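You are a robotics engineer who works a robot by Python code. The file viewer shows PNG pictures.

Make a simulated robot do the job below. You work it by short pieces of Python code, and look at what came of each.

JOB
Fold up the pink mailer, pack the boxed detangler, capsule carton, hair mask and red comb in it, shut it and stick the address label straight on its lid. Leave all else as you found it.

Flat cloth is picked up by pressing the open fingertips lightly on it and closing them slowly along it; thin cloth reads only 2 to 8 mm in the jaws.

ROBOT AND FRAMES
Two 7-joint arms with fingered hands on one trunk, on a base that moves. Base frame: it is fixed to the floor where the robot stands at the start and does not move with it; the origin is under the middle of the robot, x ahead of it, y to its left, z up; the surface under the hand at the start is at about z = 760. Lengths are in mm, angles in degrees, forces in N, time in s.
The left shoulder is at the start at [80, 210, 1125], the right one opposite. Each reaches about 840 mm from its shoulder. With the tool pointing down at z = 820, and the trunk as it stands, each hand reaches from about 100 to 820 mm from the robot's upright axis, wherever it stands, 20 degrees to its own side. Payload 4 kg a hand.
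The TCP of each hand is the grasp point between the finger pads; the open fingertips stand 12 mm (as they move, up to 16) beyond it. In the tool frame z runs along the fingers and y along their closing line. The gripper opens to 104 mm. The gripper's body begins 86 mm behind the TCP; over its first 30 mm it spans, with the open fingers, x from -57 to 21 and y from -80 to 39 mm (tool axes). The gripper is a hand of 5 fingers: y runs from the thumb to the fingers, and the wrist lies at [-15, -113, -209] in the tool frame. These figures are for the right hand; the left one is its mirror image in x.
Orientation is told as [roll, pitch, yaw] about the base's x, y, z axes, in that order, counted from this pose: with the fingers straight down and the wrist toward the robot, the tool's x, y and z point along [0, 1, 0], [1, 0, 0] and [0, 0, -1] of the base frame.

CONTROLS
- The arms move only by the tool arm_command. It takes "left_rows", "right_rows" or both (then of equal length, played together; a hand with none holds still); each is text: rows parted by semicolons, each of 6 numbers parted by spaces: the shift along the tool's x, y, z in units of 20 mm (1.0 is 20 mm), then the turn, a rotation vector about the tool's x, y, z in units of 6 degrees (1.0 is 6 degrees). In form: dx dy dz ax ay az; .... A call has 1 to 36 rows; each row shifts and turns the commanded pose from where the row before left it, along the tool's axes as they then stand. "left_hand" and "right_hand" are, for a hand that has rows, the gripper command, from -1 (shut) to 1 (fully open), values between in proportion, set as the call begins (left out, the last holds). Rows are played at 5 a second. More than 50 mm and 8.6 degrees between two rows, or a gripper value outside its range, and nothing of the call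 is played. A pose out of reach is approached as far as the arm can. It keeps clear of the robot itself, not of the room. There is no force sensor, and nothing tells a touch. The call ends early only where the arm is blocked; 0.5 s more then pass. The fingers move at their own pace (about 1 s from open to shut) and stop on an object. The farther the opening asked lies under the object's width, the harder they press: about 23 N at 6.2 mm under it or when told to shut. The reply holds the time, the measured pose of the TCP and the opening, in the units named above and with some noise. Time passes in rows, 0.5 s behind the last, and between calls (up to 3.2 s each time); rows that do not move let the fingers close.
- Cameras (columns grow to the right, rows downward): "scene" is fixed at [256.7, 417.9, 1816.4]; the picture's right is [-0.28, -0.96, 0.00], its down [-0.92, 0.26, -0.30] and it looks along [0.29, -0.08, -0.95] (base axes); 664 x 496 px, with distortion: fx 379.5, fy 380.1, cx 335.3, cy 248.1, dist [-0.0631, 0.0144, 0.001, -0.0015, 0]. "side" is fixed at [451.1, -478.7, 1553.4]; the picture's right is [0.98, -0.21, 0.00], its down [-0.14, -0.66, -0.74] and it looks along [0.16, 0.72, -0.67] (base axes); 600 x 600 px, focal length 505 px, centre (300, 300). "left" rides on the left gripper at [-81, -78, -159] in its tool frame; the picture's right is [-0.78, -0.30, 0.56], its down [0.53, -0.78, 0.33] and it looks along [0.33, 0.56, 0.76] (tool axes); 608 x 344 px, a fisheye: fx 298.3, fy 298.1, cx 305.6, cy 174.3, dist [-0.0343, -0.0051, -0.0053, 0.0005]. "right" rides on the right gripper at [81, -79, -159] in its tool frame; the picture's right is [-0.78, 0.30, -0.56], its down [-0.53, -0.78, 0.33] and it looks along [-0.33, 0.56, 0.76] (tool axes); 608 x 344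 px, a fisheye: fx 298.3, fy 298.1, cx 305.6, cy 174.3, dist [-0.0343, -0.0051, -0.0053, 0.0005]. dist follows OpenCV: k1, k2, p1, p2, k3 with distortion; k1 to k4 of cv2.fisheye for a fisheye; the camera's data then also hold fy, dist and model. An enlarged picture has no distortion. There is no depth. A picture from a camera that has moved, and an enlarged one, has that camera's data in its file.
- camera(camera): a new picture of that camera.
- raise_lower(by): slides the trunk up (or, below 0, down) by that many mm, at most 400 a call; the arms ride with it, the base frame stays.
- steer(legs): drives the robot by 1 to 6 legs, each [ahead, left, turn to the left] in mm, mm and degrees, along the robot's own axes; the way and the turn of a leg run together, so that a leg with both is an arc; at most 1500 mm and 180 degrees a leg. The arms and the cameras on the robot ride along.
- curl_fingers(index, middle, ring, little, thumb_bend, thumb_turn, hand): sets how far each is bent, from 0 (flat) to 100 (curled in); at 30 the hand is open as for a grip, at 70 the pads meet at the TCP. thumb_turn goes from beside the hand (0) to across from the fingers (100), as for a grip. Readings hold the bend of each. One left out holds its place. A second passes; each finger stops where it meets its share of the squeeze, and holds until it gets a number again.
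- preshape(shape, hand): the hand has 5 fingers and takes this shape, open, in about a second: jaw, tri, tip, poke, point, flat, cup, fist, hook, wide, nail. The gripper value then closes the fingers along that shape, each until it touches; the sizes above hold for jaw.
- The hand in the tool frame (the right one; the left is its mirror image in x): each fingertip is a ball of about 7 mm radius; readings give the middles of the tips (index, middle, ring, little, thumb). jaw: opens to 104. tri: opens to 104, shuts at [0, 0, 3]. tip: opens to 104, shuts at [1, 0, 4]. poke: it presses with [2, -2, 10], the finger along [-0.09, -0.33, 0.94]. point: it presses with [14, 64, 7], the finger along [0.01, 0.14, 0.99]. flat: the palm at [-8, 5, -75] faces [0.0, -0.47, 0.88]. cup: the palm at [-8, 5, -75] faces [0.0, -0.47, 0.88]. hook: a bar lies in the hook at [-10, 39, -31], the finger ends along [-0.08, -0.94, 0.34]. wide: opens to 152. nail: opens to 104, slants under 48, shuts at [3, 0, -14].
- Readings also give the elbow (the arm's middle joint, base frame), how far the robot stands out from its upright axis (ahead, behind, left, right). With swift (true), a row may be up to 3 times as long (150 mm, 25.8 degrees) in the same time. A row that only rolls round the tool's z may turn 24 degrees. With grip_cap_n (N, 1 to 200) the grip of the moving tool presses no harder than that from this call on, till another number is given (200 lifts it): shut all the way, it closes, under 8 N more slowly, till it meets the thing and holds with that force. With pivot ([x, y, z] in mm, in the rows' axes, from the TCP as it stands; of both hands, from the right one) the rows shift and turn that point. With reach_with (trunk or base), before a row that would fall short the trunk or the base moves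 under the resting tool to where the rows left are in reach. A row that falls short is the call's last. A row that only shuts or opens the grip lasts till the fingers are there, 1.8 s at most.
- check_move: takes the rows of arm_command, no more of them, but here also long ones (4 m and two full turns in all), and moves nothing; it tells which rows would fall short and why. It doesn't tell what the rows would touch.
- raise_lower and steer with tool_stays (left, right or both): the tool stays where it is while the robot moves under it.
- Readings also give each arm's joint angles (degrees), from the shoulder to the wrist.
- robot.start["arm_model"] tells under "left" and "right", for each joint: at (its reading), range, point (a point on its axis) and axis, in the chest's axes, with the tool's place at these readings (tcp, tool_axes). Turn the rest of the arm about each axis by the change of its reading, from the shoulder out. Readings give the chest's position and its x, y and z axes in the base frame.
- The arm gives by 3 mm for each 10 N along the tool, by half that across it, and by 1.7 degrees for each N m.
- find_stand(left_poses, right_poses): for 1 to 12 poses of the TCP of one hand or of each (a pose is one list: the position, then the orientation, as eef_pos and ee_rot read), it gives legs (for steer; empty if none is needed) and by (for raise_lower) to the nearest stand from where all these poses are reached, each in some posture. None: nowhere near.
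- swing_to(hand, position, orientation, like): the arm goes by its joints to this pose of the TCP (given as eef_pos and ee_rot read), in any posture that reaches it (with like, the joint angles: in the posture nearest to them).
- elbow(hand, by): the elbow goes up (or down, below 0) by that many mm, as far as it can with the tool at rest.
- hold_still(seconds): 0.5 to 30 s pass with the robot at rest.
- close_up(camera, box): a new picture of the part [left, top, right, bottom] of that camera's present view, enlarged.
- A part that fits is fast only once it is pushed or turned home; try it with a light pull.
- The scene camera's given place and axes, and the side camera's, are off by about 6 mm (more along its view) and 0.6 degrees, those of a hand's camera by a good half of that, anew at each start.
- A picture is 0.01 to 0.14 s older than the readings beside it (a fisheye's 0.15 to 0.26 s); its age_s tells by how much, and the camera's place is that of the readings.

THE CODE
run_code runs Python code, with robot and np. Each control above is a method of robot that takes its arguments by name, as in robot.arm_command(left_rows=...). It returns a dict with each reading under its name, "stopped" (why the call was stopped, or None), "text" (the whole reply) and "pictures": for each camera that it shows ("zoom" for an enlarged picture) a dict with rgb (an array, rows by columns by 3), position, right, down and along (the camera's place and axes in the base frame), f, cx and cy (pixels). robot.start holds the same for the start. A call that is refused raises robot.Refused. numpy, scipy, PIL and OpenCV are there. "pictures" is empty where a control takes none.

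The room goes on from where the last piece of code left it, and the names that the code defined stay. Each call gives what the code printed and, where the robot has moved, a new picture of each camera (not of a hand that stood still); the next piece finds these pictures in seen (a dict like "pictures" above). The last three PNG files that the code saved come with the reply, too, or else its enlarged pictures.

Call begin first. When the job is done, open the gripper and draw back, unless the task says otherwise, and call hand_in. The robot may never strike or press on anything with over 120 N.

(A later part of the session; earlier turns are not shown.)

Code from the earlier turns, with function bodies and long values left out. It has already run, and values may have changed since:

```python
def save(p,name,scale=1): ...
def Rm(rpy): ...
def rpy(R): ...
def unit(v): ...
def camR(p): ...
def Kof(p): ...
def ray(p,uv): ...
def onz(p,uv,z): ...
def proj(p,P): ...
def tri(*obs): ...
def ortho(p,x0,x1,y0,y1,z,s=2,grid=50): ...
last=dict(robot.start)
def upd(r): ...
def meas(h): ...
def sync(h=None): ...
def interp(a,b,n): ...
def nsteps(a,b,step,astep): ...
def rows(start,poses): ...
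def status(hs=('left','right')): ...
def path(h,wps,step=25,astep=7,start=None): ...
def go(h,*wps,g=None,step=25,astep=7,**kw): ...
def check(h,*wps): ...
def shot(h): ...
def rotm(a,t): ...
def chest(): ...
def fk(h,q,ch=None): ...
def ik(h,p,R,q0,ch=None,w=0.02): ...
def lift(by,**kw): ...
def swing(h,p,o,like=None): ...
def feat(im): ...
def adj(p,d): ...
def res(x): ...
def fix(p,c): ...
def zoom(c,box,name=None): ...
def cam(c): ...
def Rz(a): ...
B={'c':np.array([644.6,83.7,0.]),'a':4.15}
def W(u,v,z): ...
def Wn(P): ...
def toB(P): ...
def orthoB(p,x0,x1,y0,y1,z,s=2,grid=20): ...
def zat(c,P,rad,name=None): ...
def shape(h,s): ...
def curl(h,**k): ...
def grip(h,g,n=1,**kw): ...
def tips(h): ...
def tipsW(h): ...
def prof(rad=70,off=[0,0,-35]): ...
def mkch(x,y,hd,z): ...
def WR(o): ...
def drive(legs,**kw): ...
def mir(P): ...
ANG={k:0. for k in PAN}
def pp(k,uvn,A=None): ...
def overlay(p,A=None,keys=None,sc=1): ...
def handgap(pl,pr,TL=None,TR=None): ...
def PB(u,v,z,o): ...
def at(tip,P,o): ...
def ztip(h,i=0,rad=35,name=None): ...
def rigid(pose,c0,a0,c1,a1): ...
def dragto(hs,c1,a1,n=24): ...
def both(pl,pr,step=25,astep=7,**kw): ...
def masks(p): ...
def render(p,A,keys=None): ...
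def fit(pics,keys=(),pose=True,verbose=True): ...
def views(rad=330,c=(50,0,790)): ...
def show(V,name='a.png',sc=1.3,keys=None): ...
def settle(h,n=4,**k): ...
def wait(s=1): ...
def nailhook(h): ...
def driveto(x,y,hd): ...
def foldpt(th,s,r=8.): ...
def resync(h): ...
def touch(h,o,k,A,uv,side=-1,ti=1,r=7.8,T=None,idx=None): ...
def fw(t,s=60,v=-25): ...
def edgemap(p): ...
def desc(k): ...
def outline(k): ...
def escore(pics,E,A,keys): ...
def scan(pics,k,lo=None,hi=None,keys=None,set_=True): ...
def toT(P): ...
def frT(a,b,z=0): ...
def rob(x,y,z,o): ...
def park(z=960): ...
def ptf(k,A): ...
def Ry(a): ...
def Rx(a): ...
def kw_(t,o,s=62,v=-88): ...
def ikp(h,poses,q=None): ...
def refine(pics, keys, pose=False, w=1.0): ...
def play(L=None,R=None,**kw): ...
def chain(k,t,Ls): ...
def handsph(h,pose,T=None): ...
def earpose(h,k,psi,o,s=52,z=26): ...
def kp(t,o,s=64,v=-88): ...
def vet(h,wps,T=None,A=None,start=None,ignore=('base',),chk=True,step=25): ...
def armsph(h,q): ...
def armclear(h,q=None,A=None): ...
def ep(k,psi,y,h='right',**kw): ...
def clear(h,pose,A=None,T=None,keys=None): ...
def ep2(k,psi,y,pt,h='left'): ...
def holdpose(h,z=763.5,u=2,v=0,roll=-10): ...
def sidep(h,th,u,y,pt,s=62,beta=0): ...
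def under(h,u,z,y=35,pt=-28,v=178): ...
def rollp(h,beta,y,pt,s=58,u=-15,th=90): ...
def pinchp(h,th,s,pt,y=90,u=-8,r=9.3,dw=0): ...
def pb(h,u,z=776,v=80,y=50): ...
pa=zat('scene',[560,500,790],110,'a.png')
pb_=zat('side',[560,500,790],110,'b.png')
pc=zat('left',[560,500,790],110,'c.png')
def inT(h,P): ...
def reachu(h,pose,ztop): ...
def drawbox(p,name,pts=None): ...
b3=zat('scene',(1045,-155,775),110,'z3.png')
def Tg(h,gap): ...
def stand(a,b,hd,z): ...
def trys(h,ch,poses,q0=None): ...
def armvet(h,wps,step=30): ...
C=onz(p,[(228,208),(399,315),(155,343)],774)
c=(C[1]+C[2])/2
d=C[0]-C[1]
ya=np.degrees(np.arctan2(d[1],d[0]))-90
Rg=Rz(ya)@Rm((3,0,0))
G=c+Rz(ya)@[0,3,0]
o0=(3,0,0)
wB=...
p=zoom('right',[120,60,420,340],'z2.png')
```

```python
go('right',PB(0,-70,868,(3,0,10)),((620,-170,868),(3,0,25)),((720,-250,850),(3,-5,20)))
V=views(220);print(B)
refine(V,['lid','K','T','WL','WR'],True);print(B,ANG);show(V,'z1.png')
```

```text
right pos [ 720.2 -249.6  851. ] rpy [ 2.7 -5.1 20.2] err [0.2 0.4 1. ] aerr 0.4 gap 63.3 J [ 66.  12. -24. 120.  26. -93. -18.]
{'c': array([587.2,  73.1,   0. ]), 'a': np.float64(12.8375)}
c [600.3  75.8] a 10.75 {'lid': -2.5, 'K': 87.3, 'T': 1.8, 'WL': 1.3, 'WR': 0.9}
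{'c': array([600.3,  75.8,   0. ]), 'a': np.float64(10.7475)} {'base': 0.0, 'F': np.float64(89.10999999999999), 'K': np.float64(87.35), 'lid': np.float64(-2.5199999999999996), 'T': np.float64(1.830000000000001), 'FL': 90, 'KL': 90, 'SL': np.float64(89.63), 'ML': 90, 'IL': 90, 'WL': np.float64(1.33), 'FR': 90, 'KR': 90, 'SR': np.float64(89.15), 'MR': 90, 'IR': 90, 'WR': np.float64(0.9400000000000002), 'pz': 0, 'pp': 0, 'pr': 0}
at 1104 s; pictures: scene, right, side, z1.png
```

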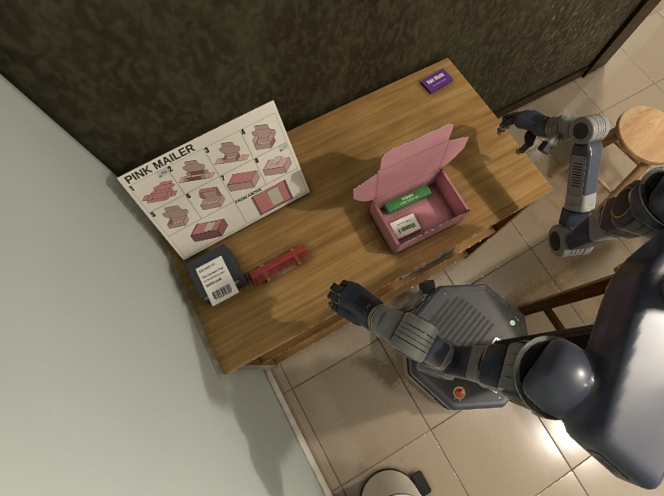

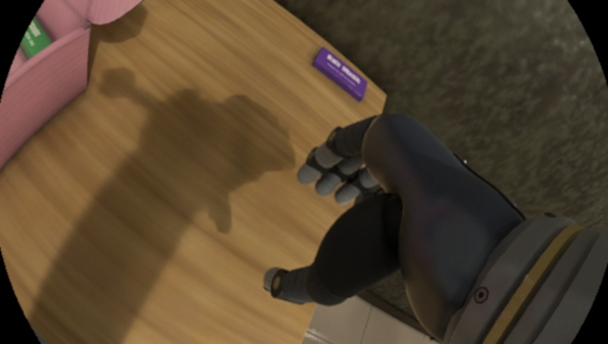

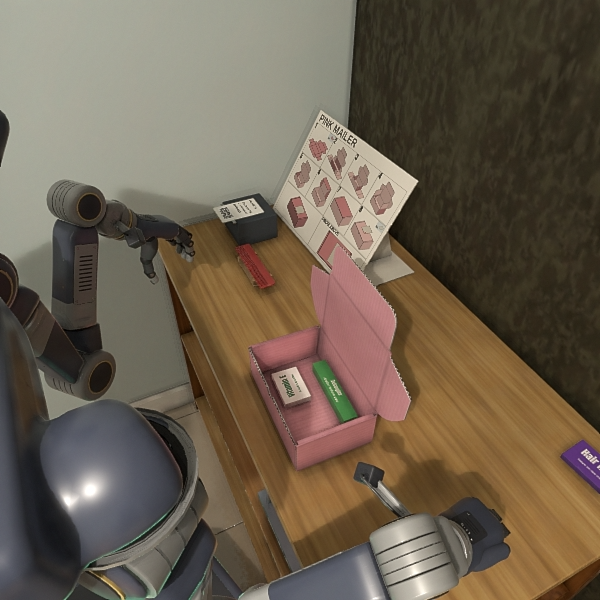

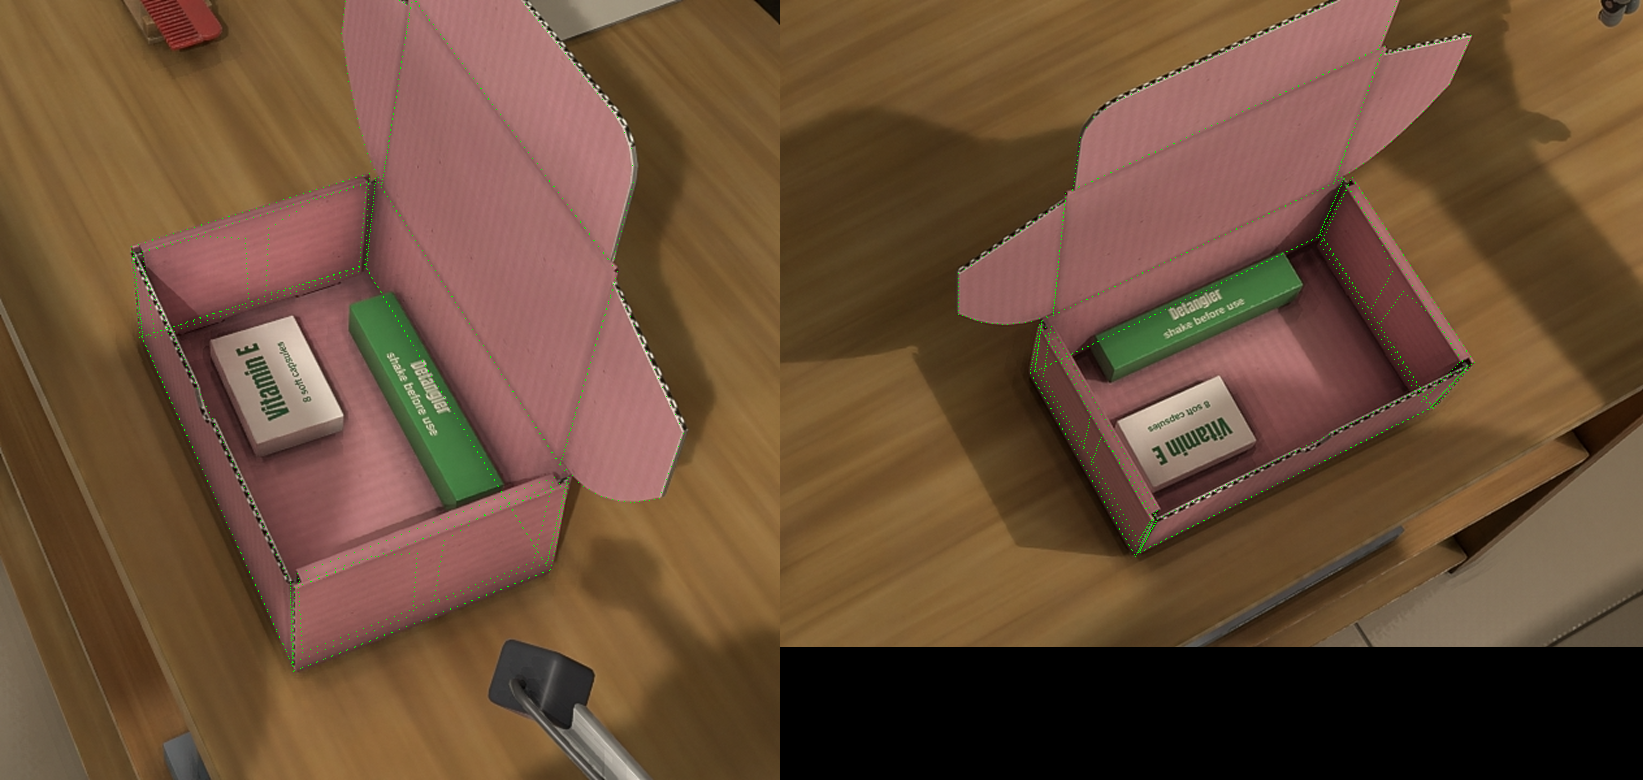

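```python
z=zoom('scene',[410,30,610,170],'z1.png')
print(toB(onz(V[0],np.array([(210,341),(294,316),(343,418),(258,446)])/1.3,776.5)))
print([toT(x).round(1) for x in onz(b3,[(444,68),(0,275),(662,343)],760)])
print([toT(x).round(1) for x in onz(b3,[(216,265),(402,156),(484,244),(298,357)],773)])
```

```text
[[-40.3  84.5 776.5]
 [ 11.7  82.7 776.5]
 [  8.1   4.6 776.5]
 [-42.4   5.7 776.5]]
[array([580.3,   2.8, 760. ]), array([581. , 227.6, 760. ]), array([416.6,   3.7, 760. ])]
[array([532.6, 153.8, 773. ]), array([541.6,  54.7, 773. ]), array([487.1,  50.1, 773. ]), array([477.2, 149.3, 773. ])]
at 1104 s; pictures: z1.png
```

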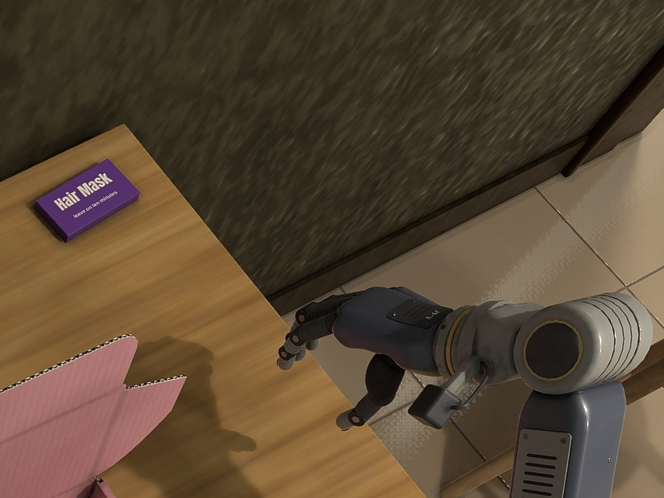

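```python
print([toT(x).round(1) for x in onz(z,[(283,316),(534,186)],0)])
HMc=onz(b3,[(216,265),(402,156),(484,244),(298,357)],773).mean(0);print(HMc)
def amax(h,pose,T):
    c,r=handsph(h,pose,T);return round(max(toT(x)[0]+q for x,q in zip(c,r)),1)
for pit in(0,-4,-8):
    Rg=Rz(18.3)@Rm((3,pit,0));G=HMc+Rz(18.3)@[-3,3,-1]
    print(pit,amax('right',(G,Rg),Tg('right',72)))
    w=[((900,-220,830),(3,-8,18)),(G+[0,0,35],Rg),(G,Rg)];vet('right',w);armvet('right',w)
```

```text
[array([ 593.5, -610.5,    0. ]), array([  597.9, -1192.7,     0. ])]
[1046.  -162.4  773. ]
0 572.5
right 17 rows {'table': (-0.6, 16, None)} hands 454
right hand would fall short: row 17 (row 17: joint 4 at its end (1 is at the shoulder); short by 10.0 mm and 0.0 degrees; the last pose is in reach with the trunk moved by -50.0 mm; with reach_with the robot looks for a place from which the rows are in reach)
arm {} ikerr 2.9 lowest over table 826 q [ 28.  73. -20.   4.  35. -41. -20.]
-4 569.8
right 17 rows {'table': (-1.6, 16, None)} hands 454
every row is in reach
arm {} ikerr 0.0 lowest over table 826 q [ 30.  68. -21.  13.  35. -41. -19.]
-8 566.8
right 17 rows {'table': (-4.3, 16, None)} hands 454
every row is in reach
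arm {} ikerr 0.0 lowest over table 826 q [ 32.  63. -22.  22.  35. -40. -18.]
at 1104 s; pictures: scene, side
```

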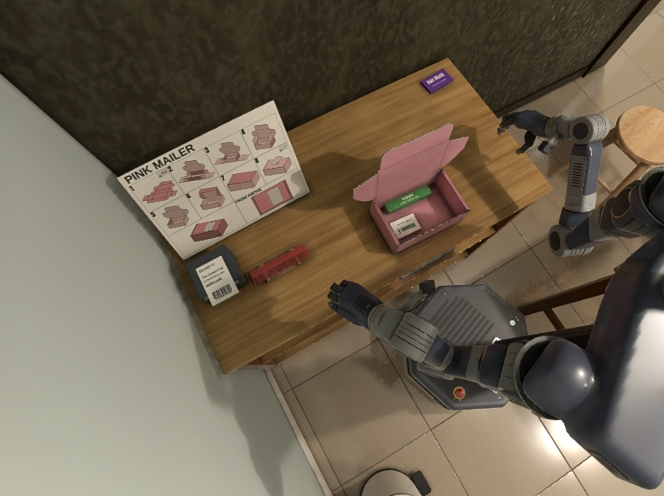

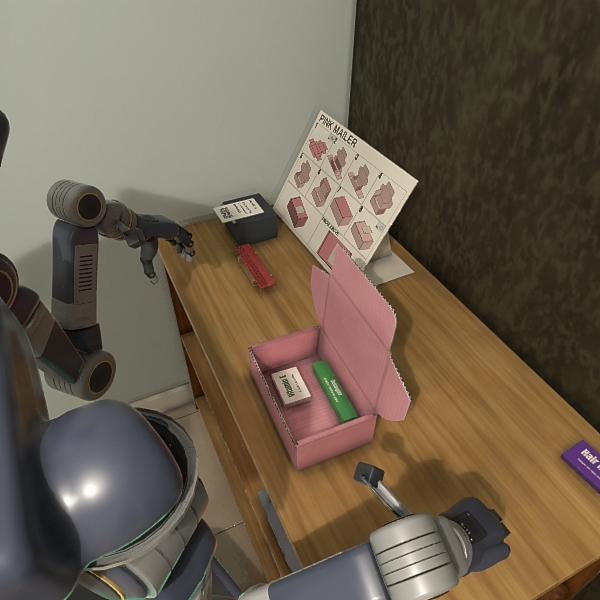

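```python
Rg=Rz(18.3)@Rm((3,0,0));G=HMc+Rz(18.3)@[-1,3,-1]
go('right',((900,-220,830),(3,-8,18)),((990,-180,820),(3,-3,18.3)),g=0.42)
lift(-65,tool_stays='right')
go('right',(G+[0,0,32],Rg,15))
print(last['right_elbow'])
p=zoom('right',[150,90,410,330],'z1.png')
```

```text
right pos [ 989.3 -182.2  821.3] rpy [ 2.9 -2.8 18.2] err [-0.7 -2.2  1.3] aerr 0.2 gap 75.3 J [ 40.  55. -25.  49.  29. -62.  -8.]
None [184.7, -127.1, 1072.4]
right pos [1044.7 -160.4  805.4] rpy [ 3.1 -0.4 18.4] err [ 0.6 -0.5  1.4] aerr 0.4 gap 75.3 J [ 31.  75. -23.  19.  33. -57. -12.]
[645.1, -274.3, 977.0]
at 1111 s; pictures: scene, right, left, side, z1.png
```

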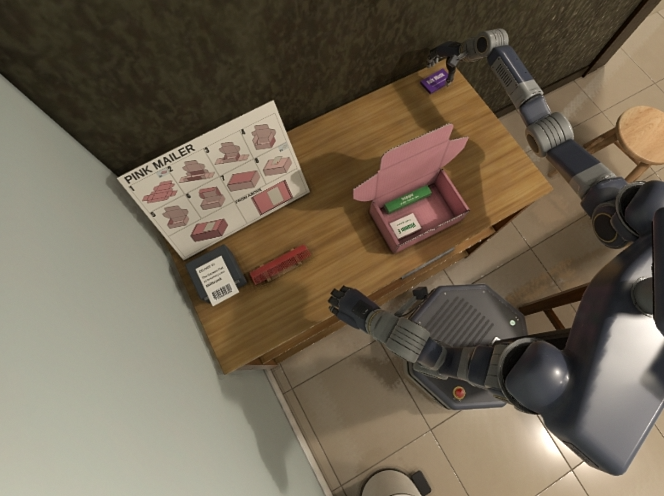

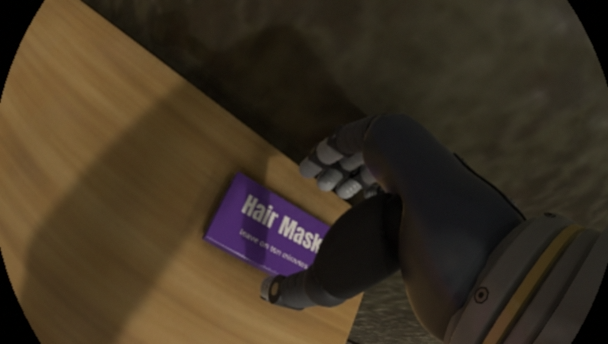

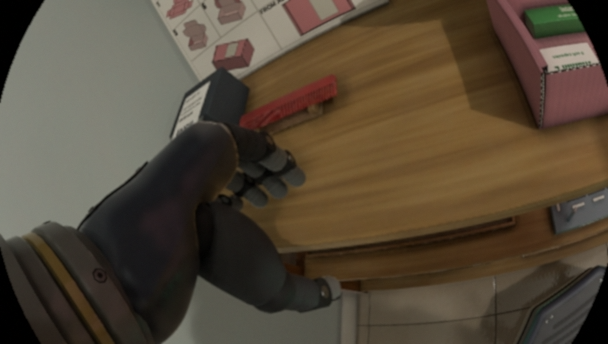

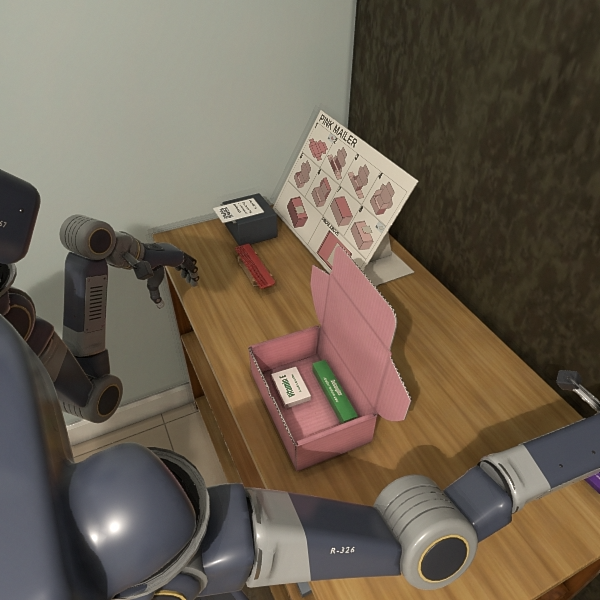

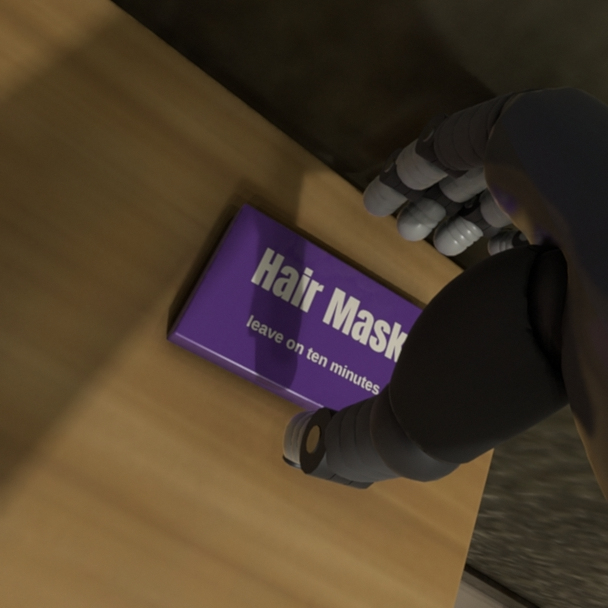

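```python
C=onz(p,[(247,204),(174,331),(424,309)],773);print(C,inT('right',C))
off=inT('right',C)[:2,1].mean();print(off)
G2=G+Rz(18.3)@[off,0,0];G2[2]=771.5
go('right',(G2+[0,0,10],Rg),(G2,Rg,4))
print(tipsW('right'))
grip('right',-1,n=5,grip_cap_n=10)
print(tips('right'));status(['right'])
go('right',(G2+[-3,-1,20],Rg,5))
print(tips('right'))
p=zoom('right',[150,90,410,330],'z1.png');z=zat('scene',G2,80,'z2.png')
```

```text
[[1057.7 -107.9  773. ]
 [1005.6 -124.2  773. ]
 [1085.7 -190.2  773. ]] [[ 43.9  28.7  35. ]
 [ 44.8 -25.9  34.7]
 [-42.9  29.2  30.3]]
1.4145013504514505
right pos [1046.9 -160.   772.4] rpy [ 3.1 -0.5 18.4] err [ 1.4 -0.5  0.9] aerr 0.5 gap 75.2 J [ 30.  75. -22.  14.  34. -52. -15.]
[[1086.3 -139.7  768.2]
 [1091.6 -156.5  767.9]
 [1098.1 -171.7  771.7]
 [1104.6 -187.1  784.4]
 [1003.7 -173.9  769.6]]
[[  6.4  31.5   4.5]
 [-11.4  32.2   3.8]
 [-28.3  30.8  -0.2]
 [-43.2  27.3 -11.8]
 [  0.3 -34.5   2.9]]
right pos [1046.7 -160.1  772. ] rpy [ 3.1 -0.4 18.6] err [ 1.2 -0.6  0.5] aerr 0.5 gap 50.3 J [ 30.  74. -22.  14.  34. -52. -15.]
right pos [1042.5 -159.9  791.5] rpy [ 3.1 -0.4 18.3] err [0.  0.6 0. ] aerr 0.4 gap 49.7 J [ 31.  74. -23.  19.  33. -56. -13.]
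[[  6.4  31.5   4.5]
 [-11.4  32.2   3.8]
 [-26.8  31.4   0.2]
 [-43.2  27.3 -11.8]
 [  0.8 -34.2   3.4]]
at 1115 s; pictures: scene, right, side, z1.png, z2.png
```

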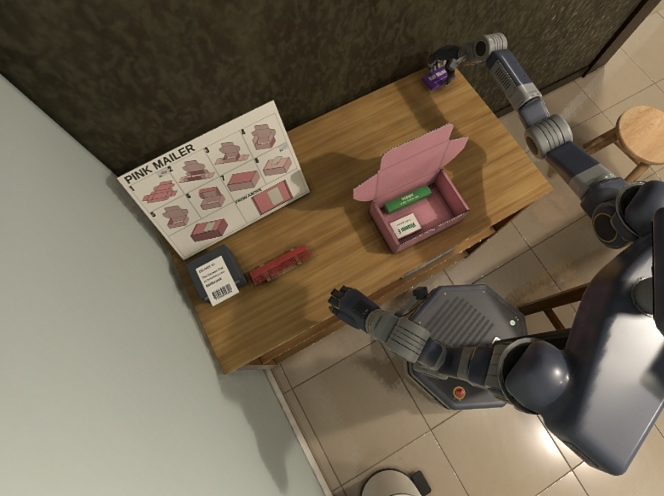

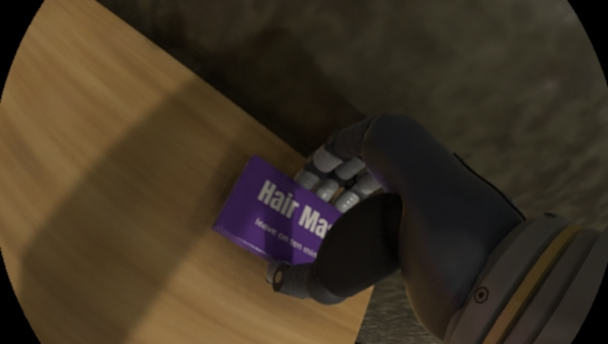

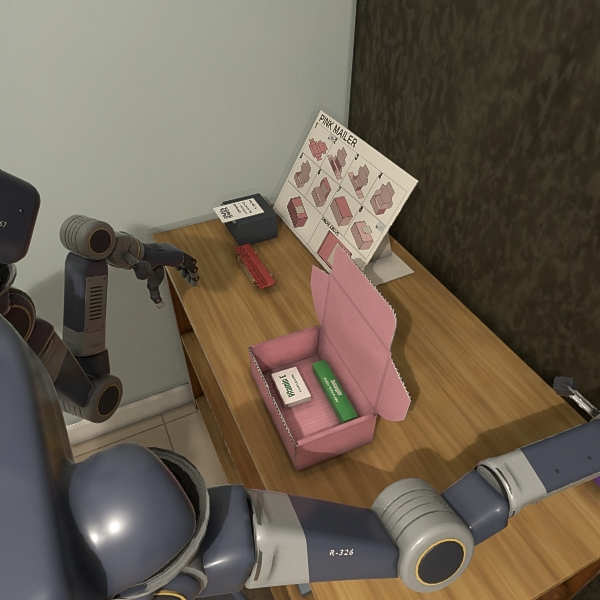

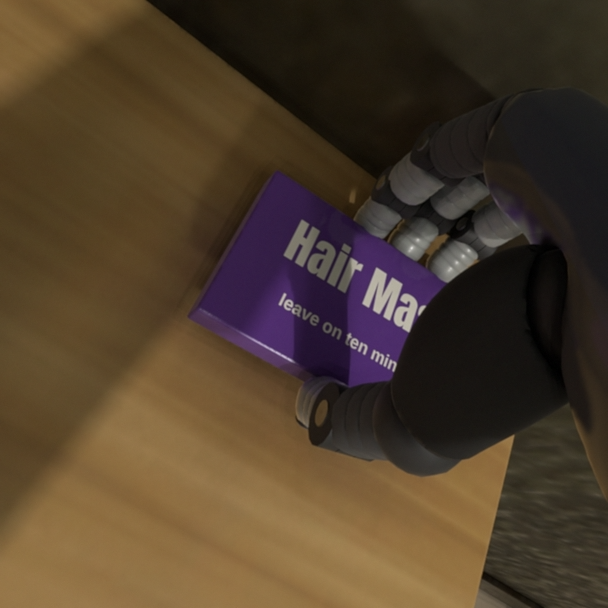

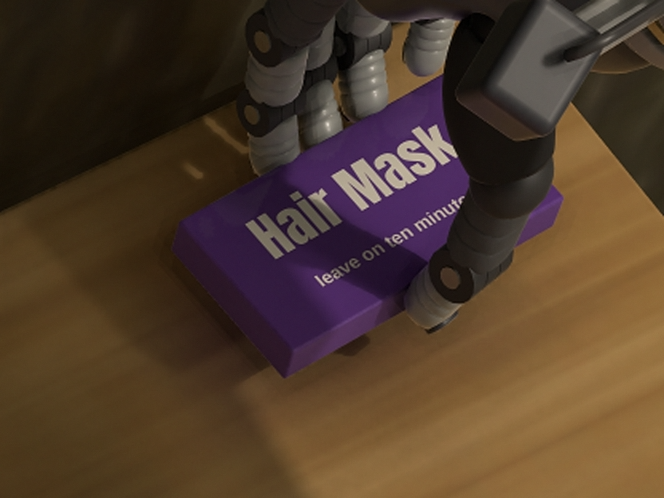

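```python
go('right',((990,-180,815),(3,0,18.3),15))
lift(65,tool_stays='right')
wB=[((740,-245,825),(3,0,15),20),((635,-165,870),(3,0,25),20),PB(-8,-60,870,(3,0,10))+(20,),PB(-14,-45,864,o0)+(20,),PB(-14,-45,800,o0)+(15,),PB(-14,-45,776,o0)+(5,)]
vet('right',wB);armvet('right',wB)
print(clear('right',PB(-14,-34,775,o0),T=Tg('right',59)),reachu('right',PB(-14,-34,775,o0),784))
```

```text
right pos [ 992.2 -178.6  814.8] rpy [ 3.1 -0.4 18.3] err [ 2.2  1.4 -0.2] aerr 0.4 gap 49.7 J [ 39.  62. -24.  48.  29. -70.  -6.]
None [186.3, -127.3, 1133.4]
right 43 rows {'table': (4.6, 42, None), 'F': (3.5, 42, 64), 'IR': (8.1, 42, 54), 'MR': (8.2, 41, 54), 'KR': (11.2, 41, 55)} hands 148
every row is in reach
arm {} ikerr 0.0 lowest over table 805 q [ 18.  12. -56. 109. -20. -93.  56.]
{'table': 3.9, 'base': (2.3, 42), 'F': (2.3, 64)} 38.0
at 1119 s; pictures: scene, right, left, side
```

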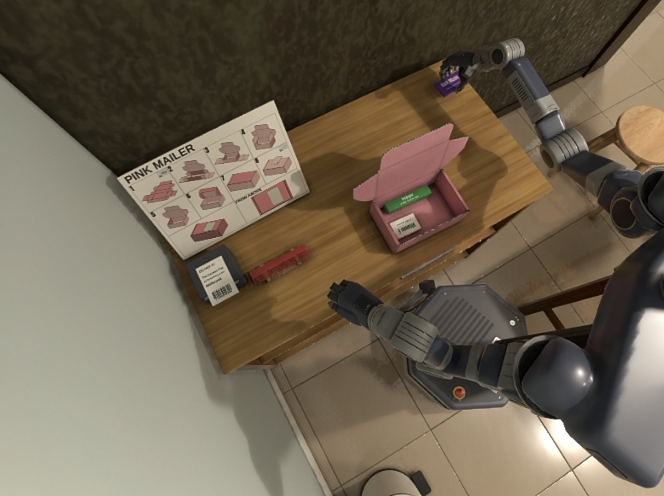

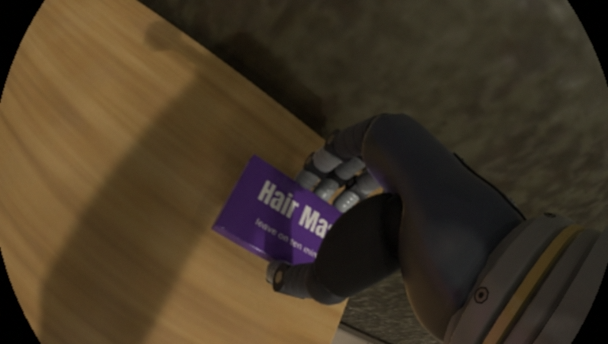

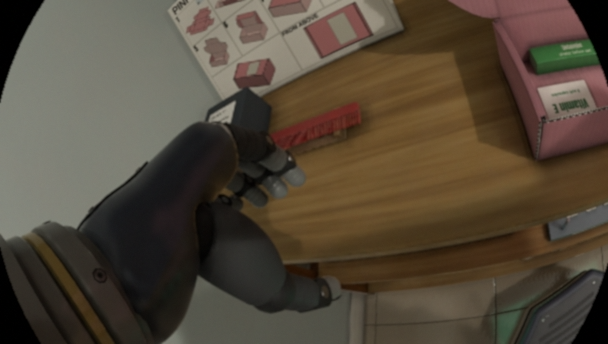

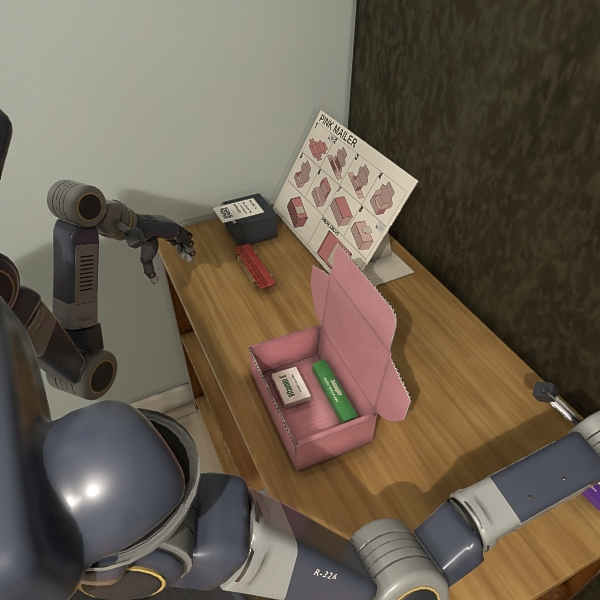

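```python
go('right',*wB[:-1])
p=zoom('right',[120,60,420,340],'z1.png')
go('right',PB(-13,-45,777,o0)+(5,),PB(-13,-33,776.5,o0)+(4,),PB(-13,-35,774,o0)+(3,))
grip('right',0.13,n=3)
print(tips('right'))
go('right',PB(-13,-35,800,o0)+(8,),PB(-10,-35,866,o0))
p=zoom('right',[120,60,420,340],'z2.png')
```

```text
right pos [596.6  29.4 801.6] rpy [ 2.9  0.2 10.5] err [1.6 0.4 1.6] aerr 0.3 gap 49.6 J [ 18.  16. -56. 112. -17. -99.  56.]
right pos [595.   38.3 776.7] rpy [ 2.9  0.1 10.5] err [ 0.9 -0.7  2.7] aerr 0.3 gap 49.6 J [ 17.  14. -56. 107. -19. -94.  58.]
[[  4.2  36.1   3.8]
 [-11.1  35.5   4.9]
 [-28.2  35.8   1.6]
 [-42.9  31.8 -12.4]
 [  0.3 -37.7   3. ]]
right pos [597.5  39.6 867.6] rpy [ 2.9  0.1 10.5] err [0.5 0.1 1.6] aerr 0.3 gap 58.6 J [   9.   31.  -50.  114.   -9. -113.   58.]
at 1134 s; pictures: scene, right, side, z1.png, z2.png
```

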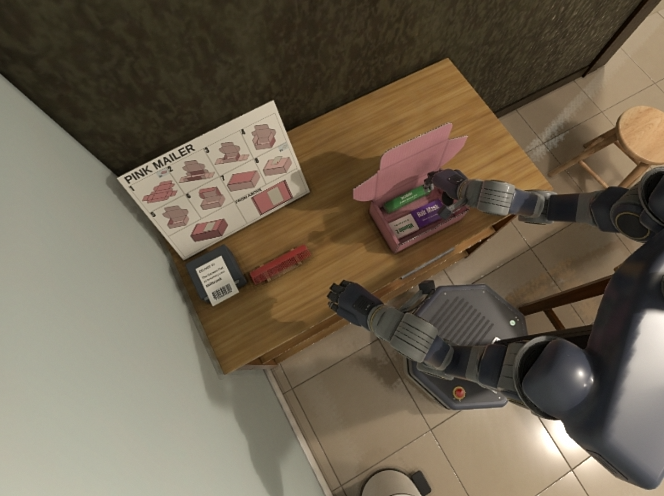

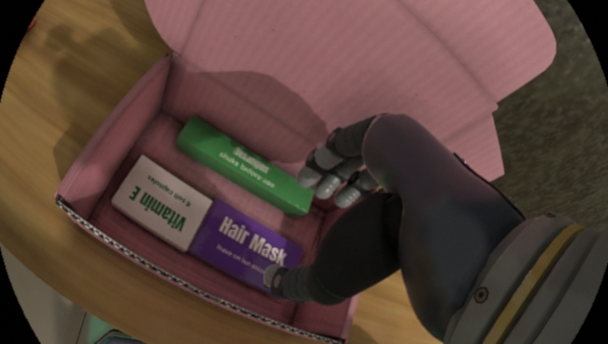

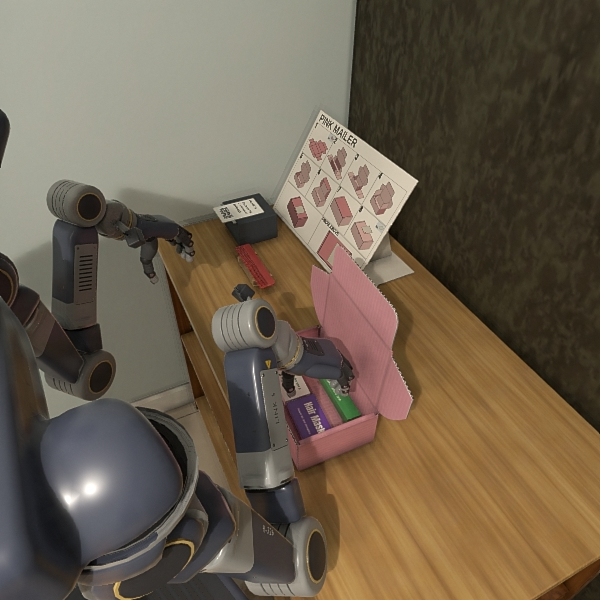

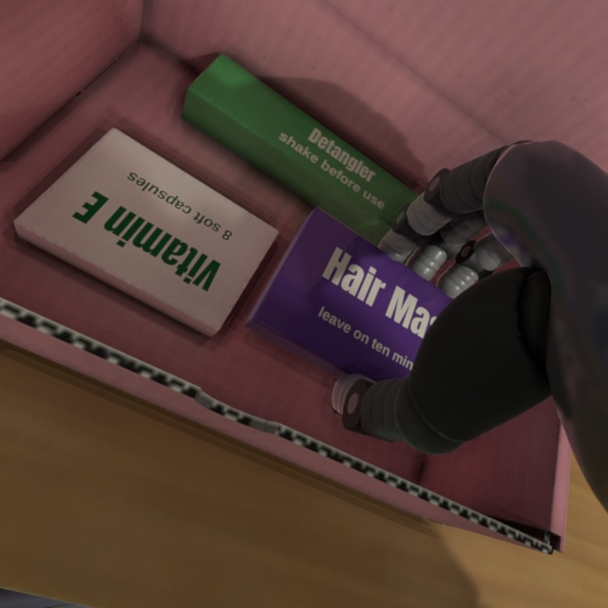

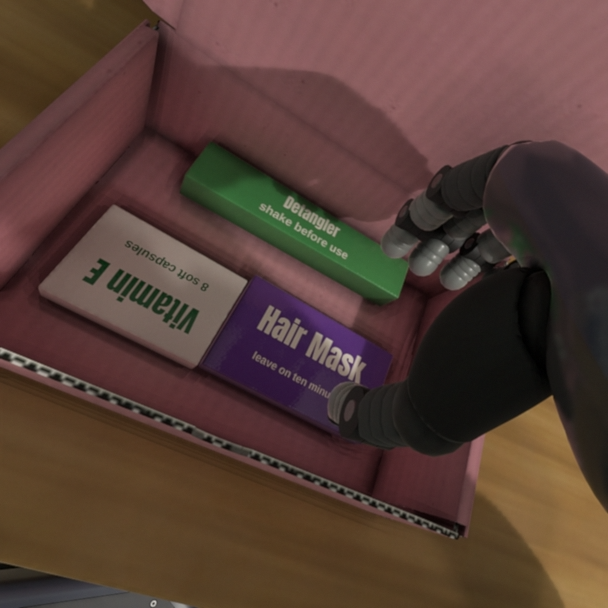

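```python
go('right',PB(-8,-60,872,(3,0,10)),((640,-170,872),(3,-3,25)),((660,-240,880),(0,-8,25)))
lift(100)
P=frT(-350,470)
drive([[0,0,-19]]); driveto(P[0],P[1],13)
status()
V=views(220);refine(V,[],True)
for o in [((pa,(535,195)),(pb_,(361,490)),(pc,(520,281))),((pa,(184,382)),(pb_,(188,216)),(pc,(127,458))),((pa,(508,150)),(pb_,(422,468)),(pc,(497,231))),((pa,(160,337)),(pb_,(243,199)),(pc,(119,414)))]: print(tri(*o))
z=zat('side',(558,500,785),100,'z1.png');z2=zat('scene',(558,500,785),100,'z2.png')
```

```text
right pos [ 662.1 -240.8  881.6] rpy [ 0.3 -8.1 25.1] err [ 2.1 -0.8  1.6] aerr 0.3 gap 58.6 J [  70.    5.  -22.  134.   30. -100.  -24.]
None [183.8, -128.5, 1234.4]
None [182.5, -128.1, 11.7] [479.0, 270.0, 355.0, 410.0]
None [127.8, 3.1, 11.8] [479.0, 270.0, 355.0, 410.0]
left pos [ 467.7  372.6 1028.7] rpy [-0.1 -5.1 15.3] err [0. 0. 0.] aerr 0.0 gap 66.4 J [  21.   23.    4.  130.   14. -113.  -11.]
right pos [ 539.3 -265.3  981.2] rpy [ 0.2 -7.9  5.2] err [0. 0. 0.] aerr 0.0 gap 58.6 J [  72.    5.  -25.  134.   29. -100.  -24.]
c [602.2  75.8] a 11.32 {}
(array([564.2, 408.4, 775.1]), [0.4, 1.1, 1.4])
(array([524.6, 578.4, 775.6]), [0.6, 1.6, 1.5])
(array([587.4, 414.2, 776.7]), [0.6, 0.4, 1.0])
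(array([547. , 583.9, 776.9]), [0.5, 0.9, 0.8])
at 1142 s; pictures: scene, right, left, side, z1.png, z2.png
```

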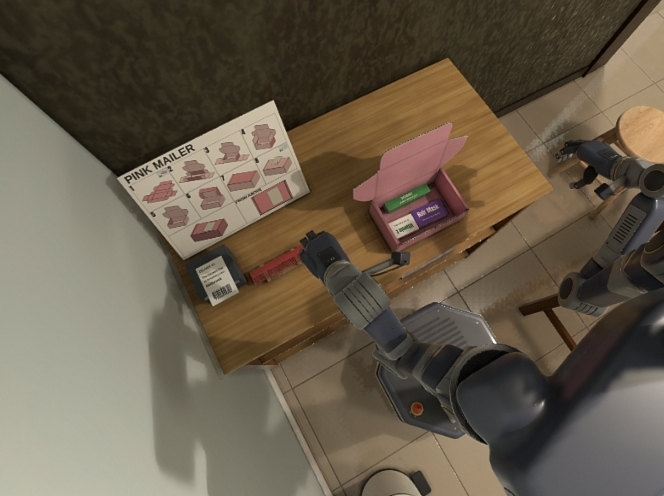

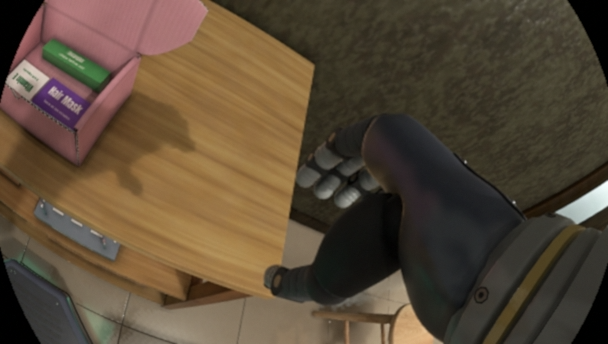

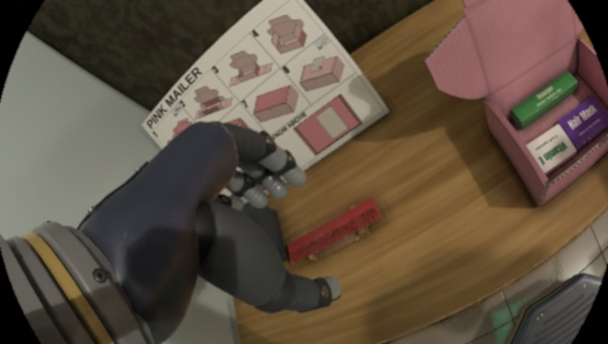

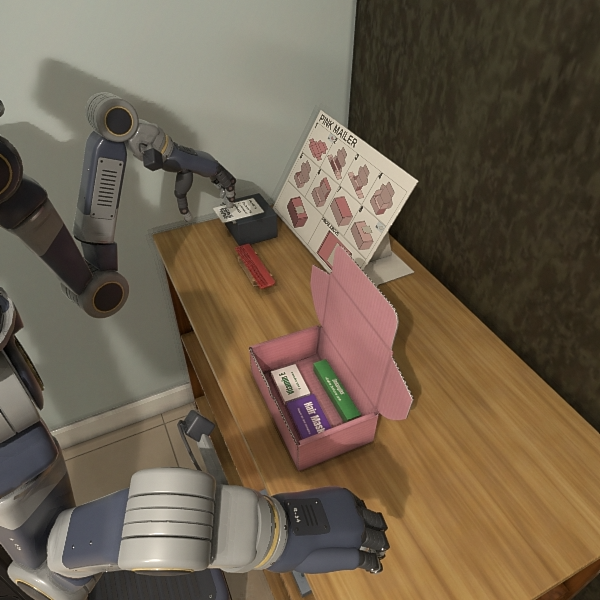

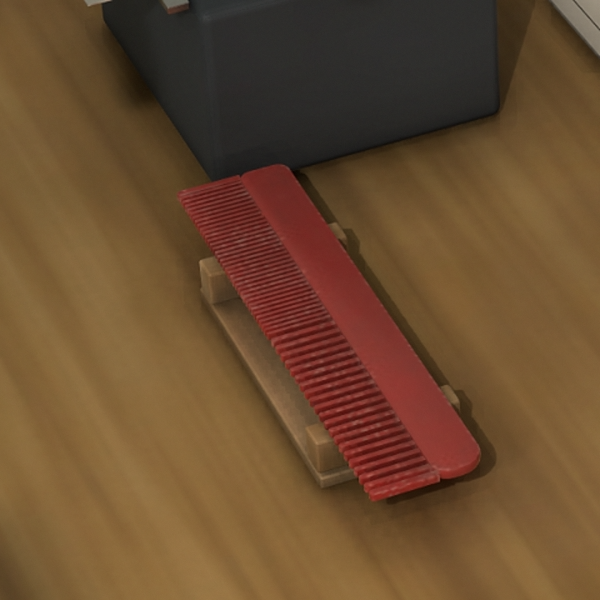

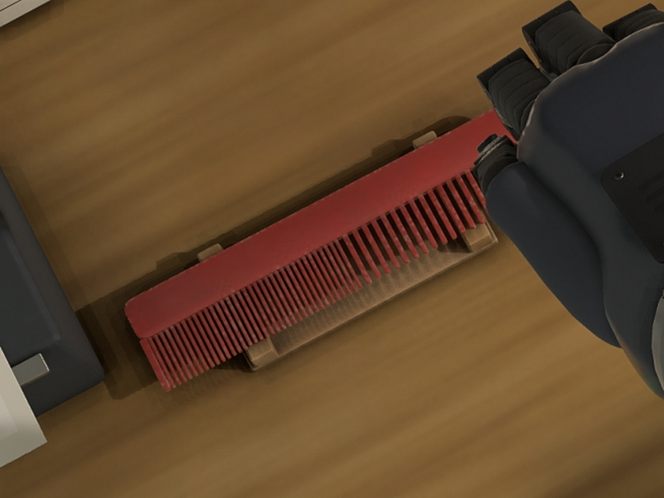

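```python
CB=np.array([562.9,497.7,776.]);Rg=Rm((0,0,13.1))
w=[(CB+[-40,-20,120],Rg),(CB+Rz(13.1)@[0,70,70],Rg)]
vet('left',w);print(clear('left',w[-1]))
go('left',w[0],g=0.1);go('left',(CB+Rz(13.1)@[-30,50,85],Rg))
c1=zat('left',CB,100,'z1.png')
go('left',(CB+Rz(13.1)@[0,-5,45],Rg),(CB+Rz(13.1)@[0,-5,28],Rg))
c2=zat('left',CB+Rz(13.1)@[0,-35,0],70,'z2.png')
z=zat('side',CB,100,'z3.png');print(tipsW('left'))
```

```text
left 13 rows {'table': (74.9, 12, None)} hands 421
every row is in reach
{'table': 74.9}
left pos [521.  477.  896.1] rpy [-0.2  0.  13. ] err [-1.9 -0.7  0.1] aerr 0.2 gap 56.8 J [ 27.  21.   7.  97.  17. -86. -30.]
left pos [521.9 540.  860.9] rpy [-0.2  0.  13. ] err [-0.4  0.4 -0.1] aerr 0.2 gap 56.8 J [ 32.  26.   9.  83.  20. -80. -39.]
left pos [564.6 493.2 803.4] rpy [-0.2  0.  13. ] err [ 0.6  0.4 -0.6] aerr 0.2 gap 56.8 J [ 25.  22.   7.  77.  17. -67. -33.]
[[600.6 494.5 799.1]
 [597.1 512.4 799.4]
 [595.  529.4 803.8]
 [589.  542.4 813.4]
 [528.9 484.8 800.1]]
at 1147 s; pictures: scene, left, side, z1.png, z2.png, z3.png
```

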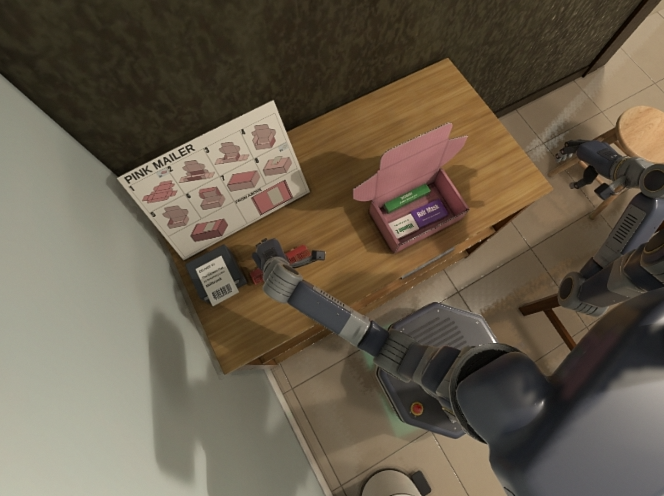

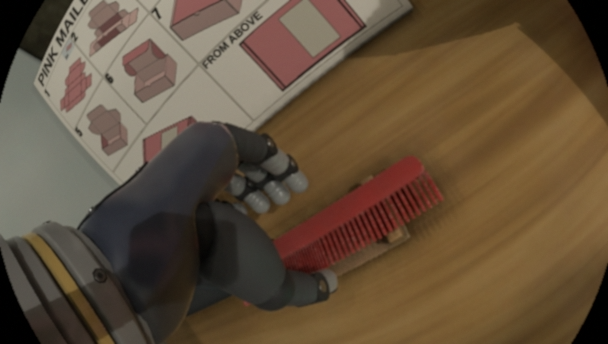

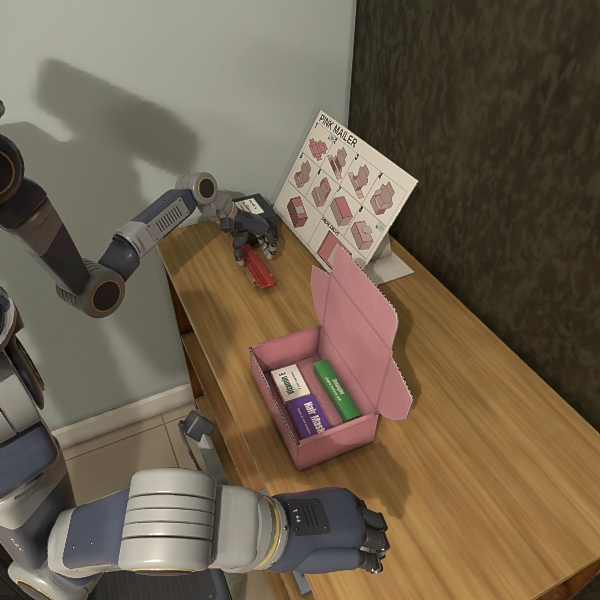

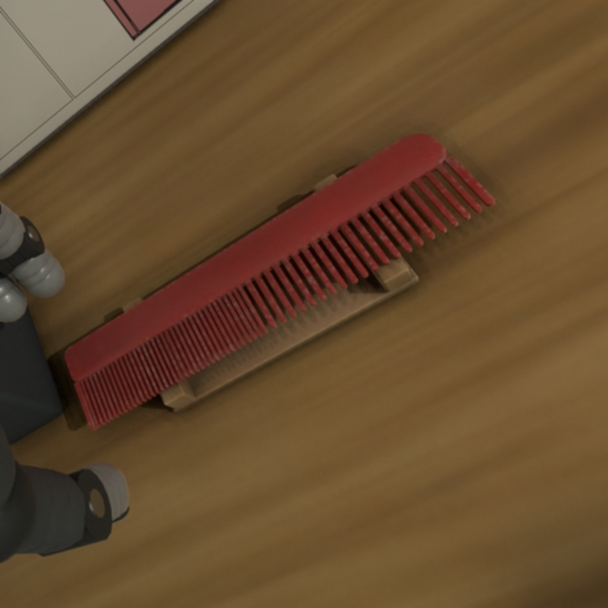

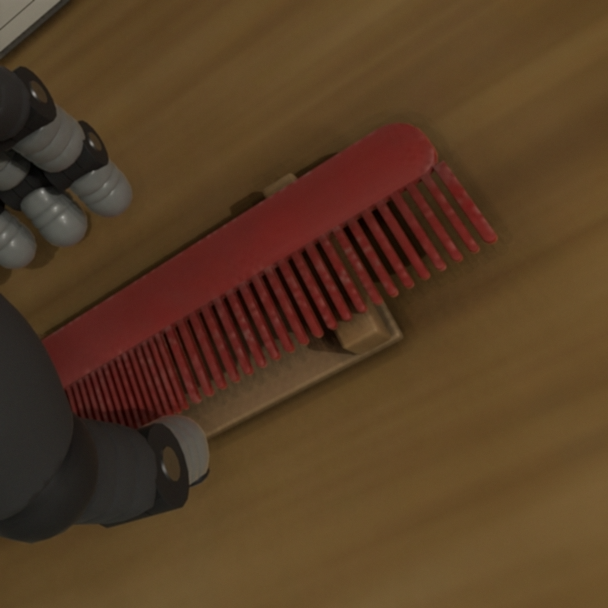

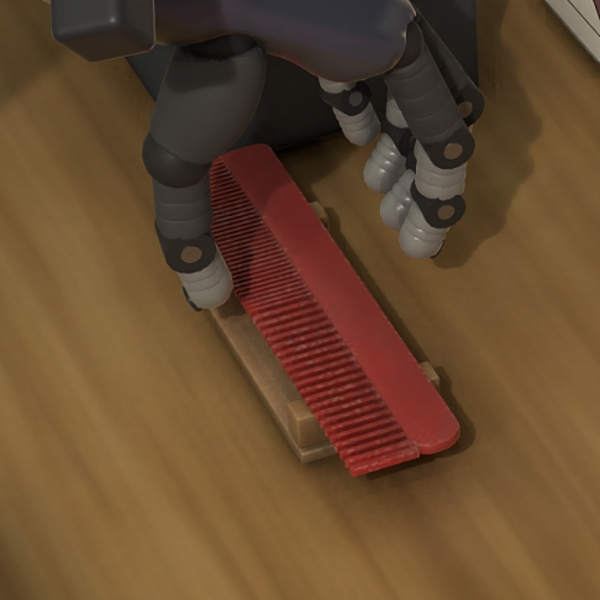

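```python
for o in [((c1,(492,202)),(c2,(493,238)),(z,(354,472))),((c1,(446,157)),(c2,(438,161)),(z,(416,447))),((c1,(419,280)),(c2,(403,338)),(z,(302,461)))]:
    print(tri(*o),tri(*o[:2]),tri(*o[1:]))
print('index',tri((c2,(110,192)),(z,(421,239))),'thumb',tri((c2,(180,447)),(z,(210,285))))
```

```text
(array([563.9, 407.6, 777.4]), [0.4, 1.5, 1.7]) (array([563.6, 407.4, 775.9]), [0.7, 0.7]) (array([563.9, 407.2, 778. ]), [1.6, 1.6])
(array([585.4, 413.4, 779.1]), [0.7, 1.5, 1.2]) (array([587.8, 413.1, 772.7]), [0.7, 0.7]) (array([585.2, 412.5, 780.1]), [1.2, 1.2])
(array([550.8, 437.4, 759.3]), [0.3, 1.6, 1.6]) (array([550.2, 437.3, 758.5]), [0.8, 0.8]) (array([550.8, 436.8, 760. ]), [1.6, 1.6])
index (array([603. , 497.9, 795.8]), [0.8, 0.8]) thumb (array([530.4, 485.2, 798.7]), [1.3, 1.3])
at 1147 s; pictures: none, as the robot has not moved
```

```python
Rg=Rz(13.1)@Rm((-3,0,0));G=CB+Rz(13.1)@[-0.5,-4,0];G[2]=778.5
go('left',(G+[0,0,10],Rg),(G,Rg,4))
print(tipsW('left'))
grip('left',-1,n=6,grip_cap_n=8)
print(tips('left'));status(['left'])
z=zat('side',CB,100,'z1.png')
go('left',(G+[0,0,15],Rg,4))
print(tips('left'))
z=zat('side',CB,100,'z2.png');c2=zat('left',CB+Rz(13.1)@[0,-35,15],70,'z3.png')
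```

```text
left pos [565.7 493.7 778.4] rpy [-2.8  0.1 13.1] err [ 2.4  0.  -0.1] aerr 0.2 gap 56.8 J [ 26.  22.   8.  72.  20. -64. -36.]
[[601.8 494.9 774.4]
 [598.2 512.8 773.8]
 [596.1 529.9 777.4]
 [589.9 543.3 786.4]
 [530.  485.1 775.2]]
[[ -5.6  19.1   4.2]
 [ 11.4   4.3   3.2]
 [ 27.3  10.3   0. ]
 [ 42.8  43.  -13. ]
 [ -0.9 -16.8   1.6]]
left pos [565.6 493.5 778.4] rpy [-2.8  0.2 13.1] err [ 2.3 -0.2 -0.1] aerr 0.3 gap 21.4 J [ 26.  22.   8.  72.  20. -64. -36.]
left pos [564.  492.  793.4] rpy [-2.8  0.2 13.1] err [ 0.7 -1.7 -0.1] aerr 0.3 gap 9.7 J [ 26.  22.   8.  74.  20. -66. -34.]
[[ -6.3  11.5   3.5]
 [ 11.7   0.5   2.9]
 [ 26.9   3.2  -0.4]
 [ 42.8  43.  -13. ]
 [ -1.1  -6.7   0. ]]
at 1151 s; pictures: scene, left, side, z1.png, z2.png, z3.png
```

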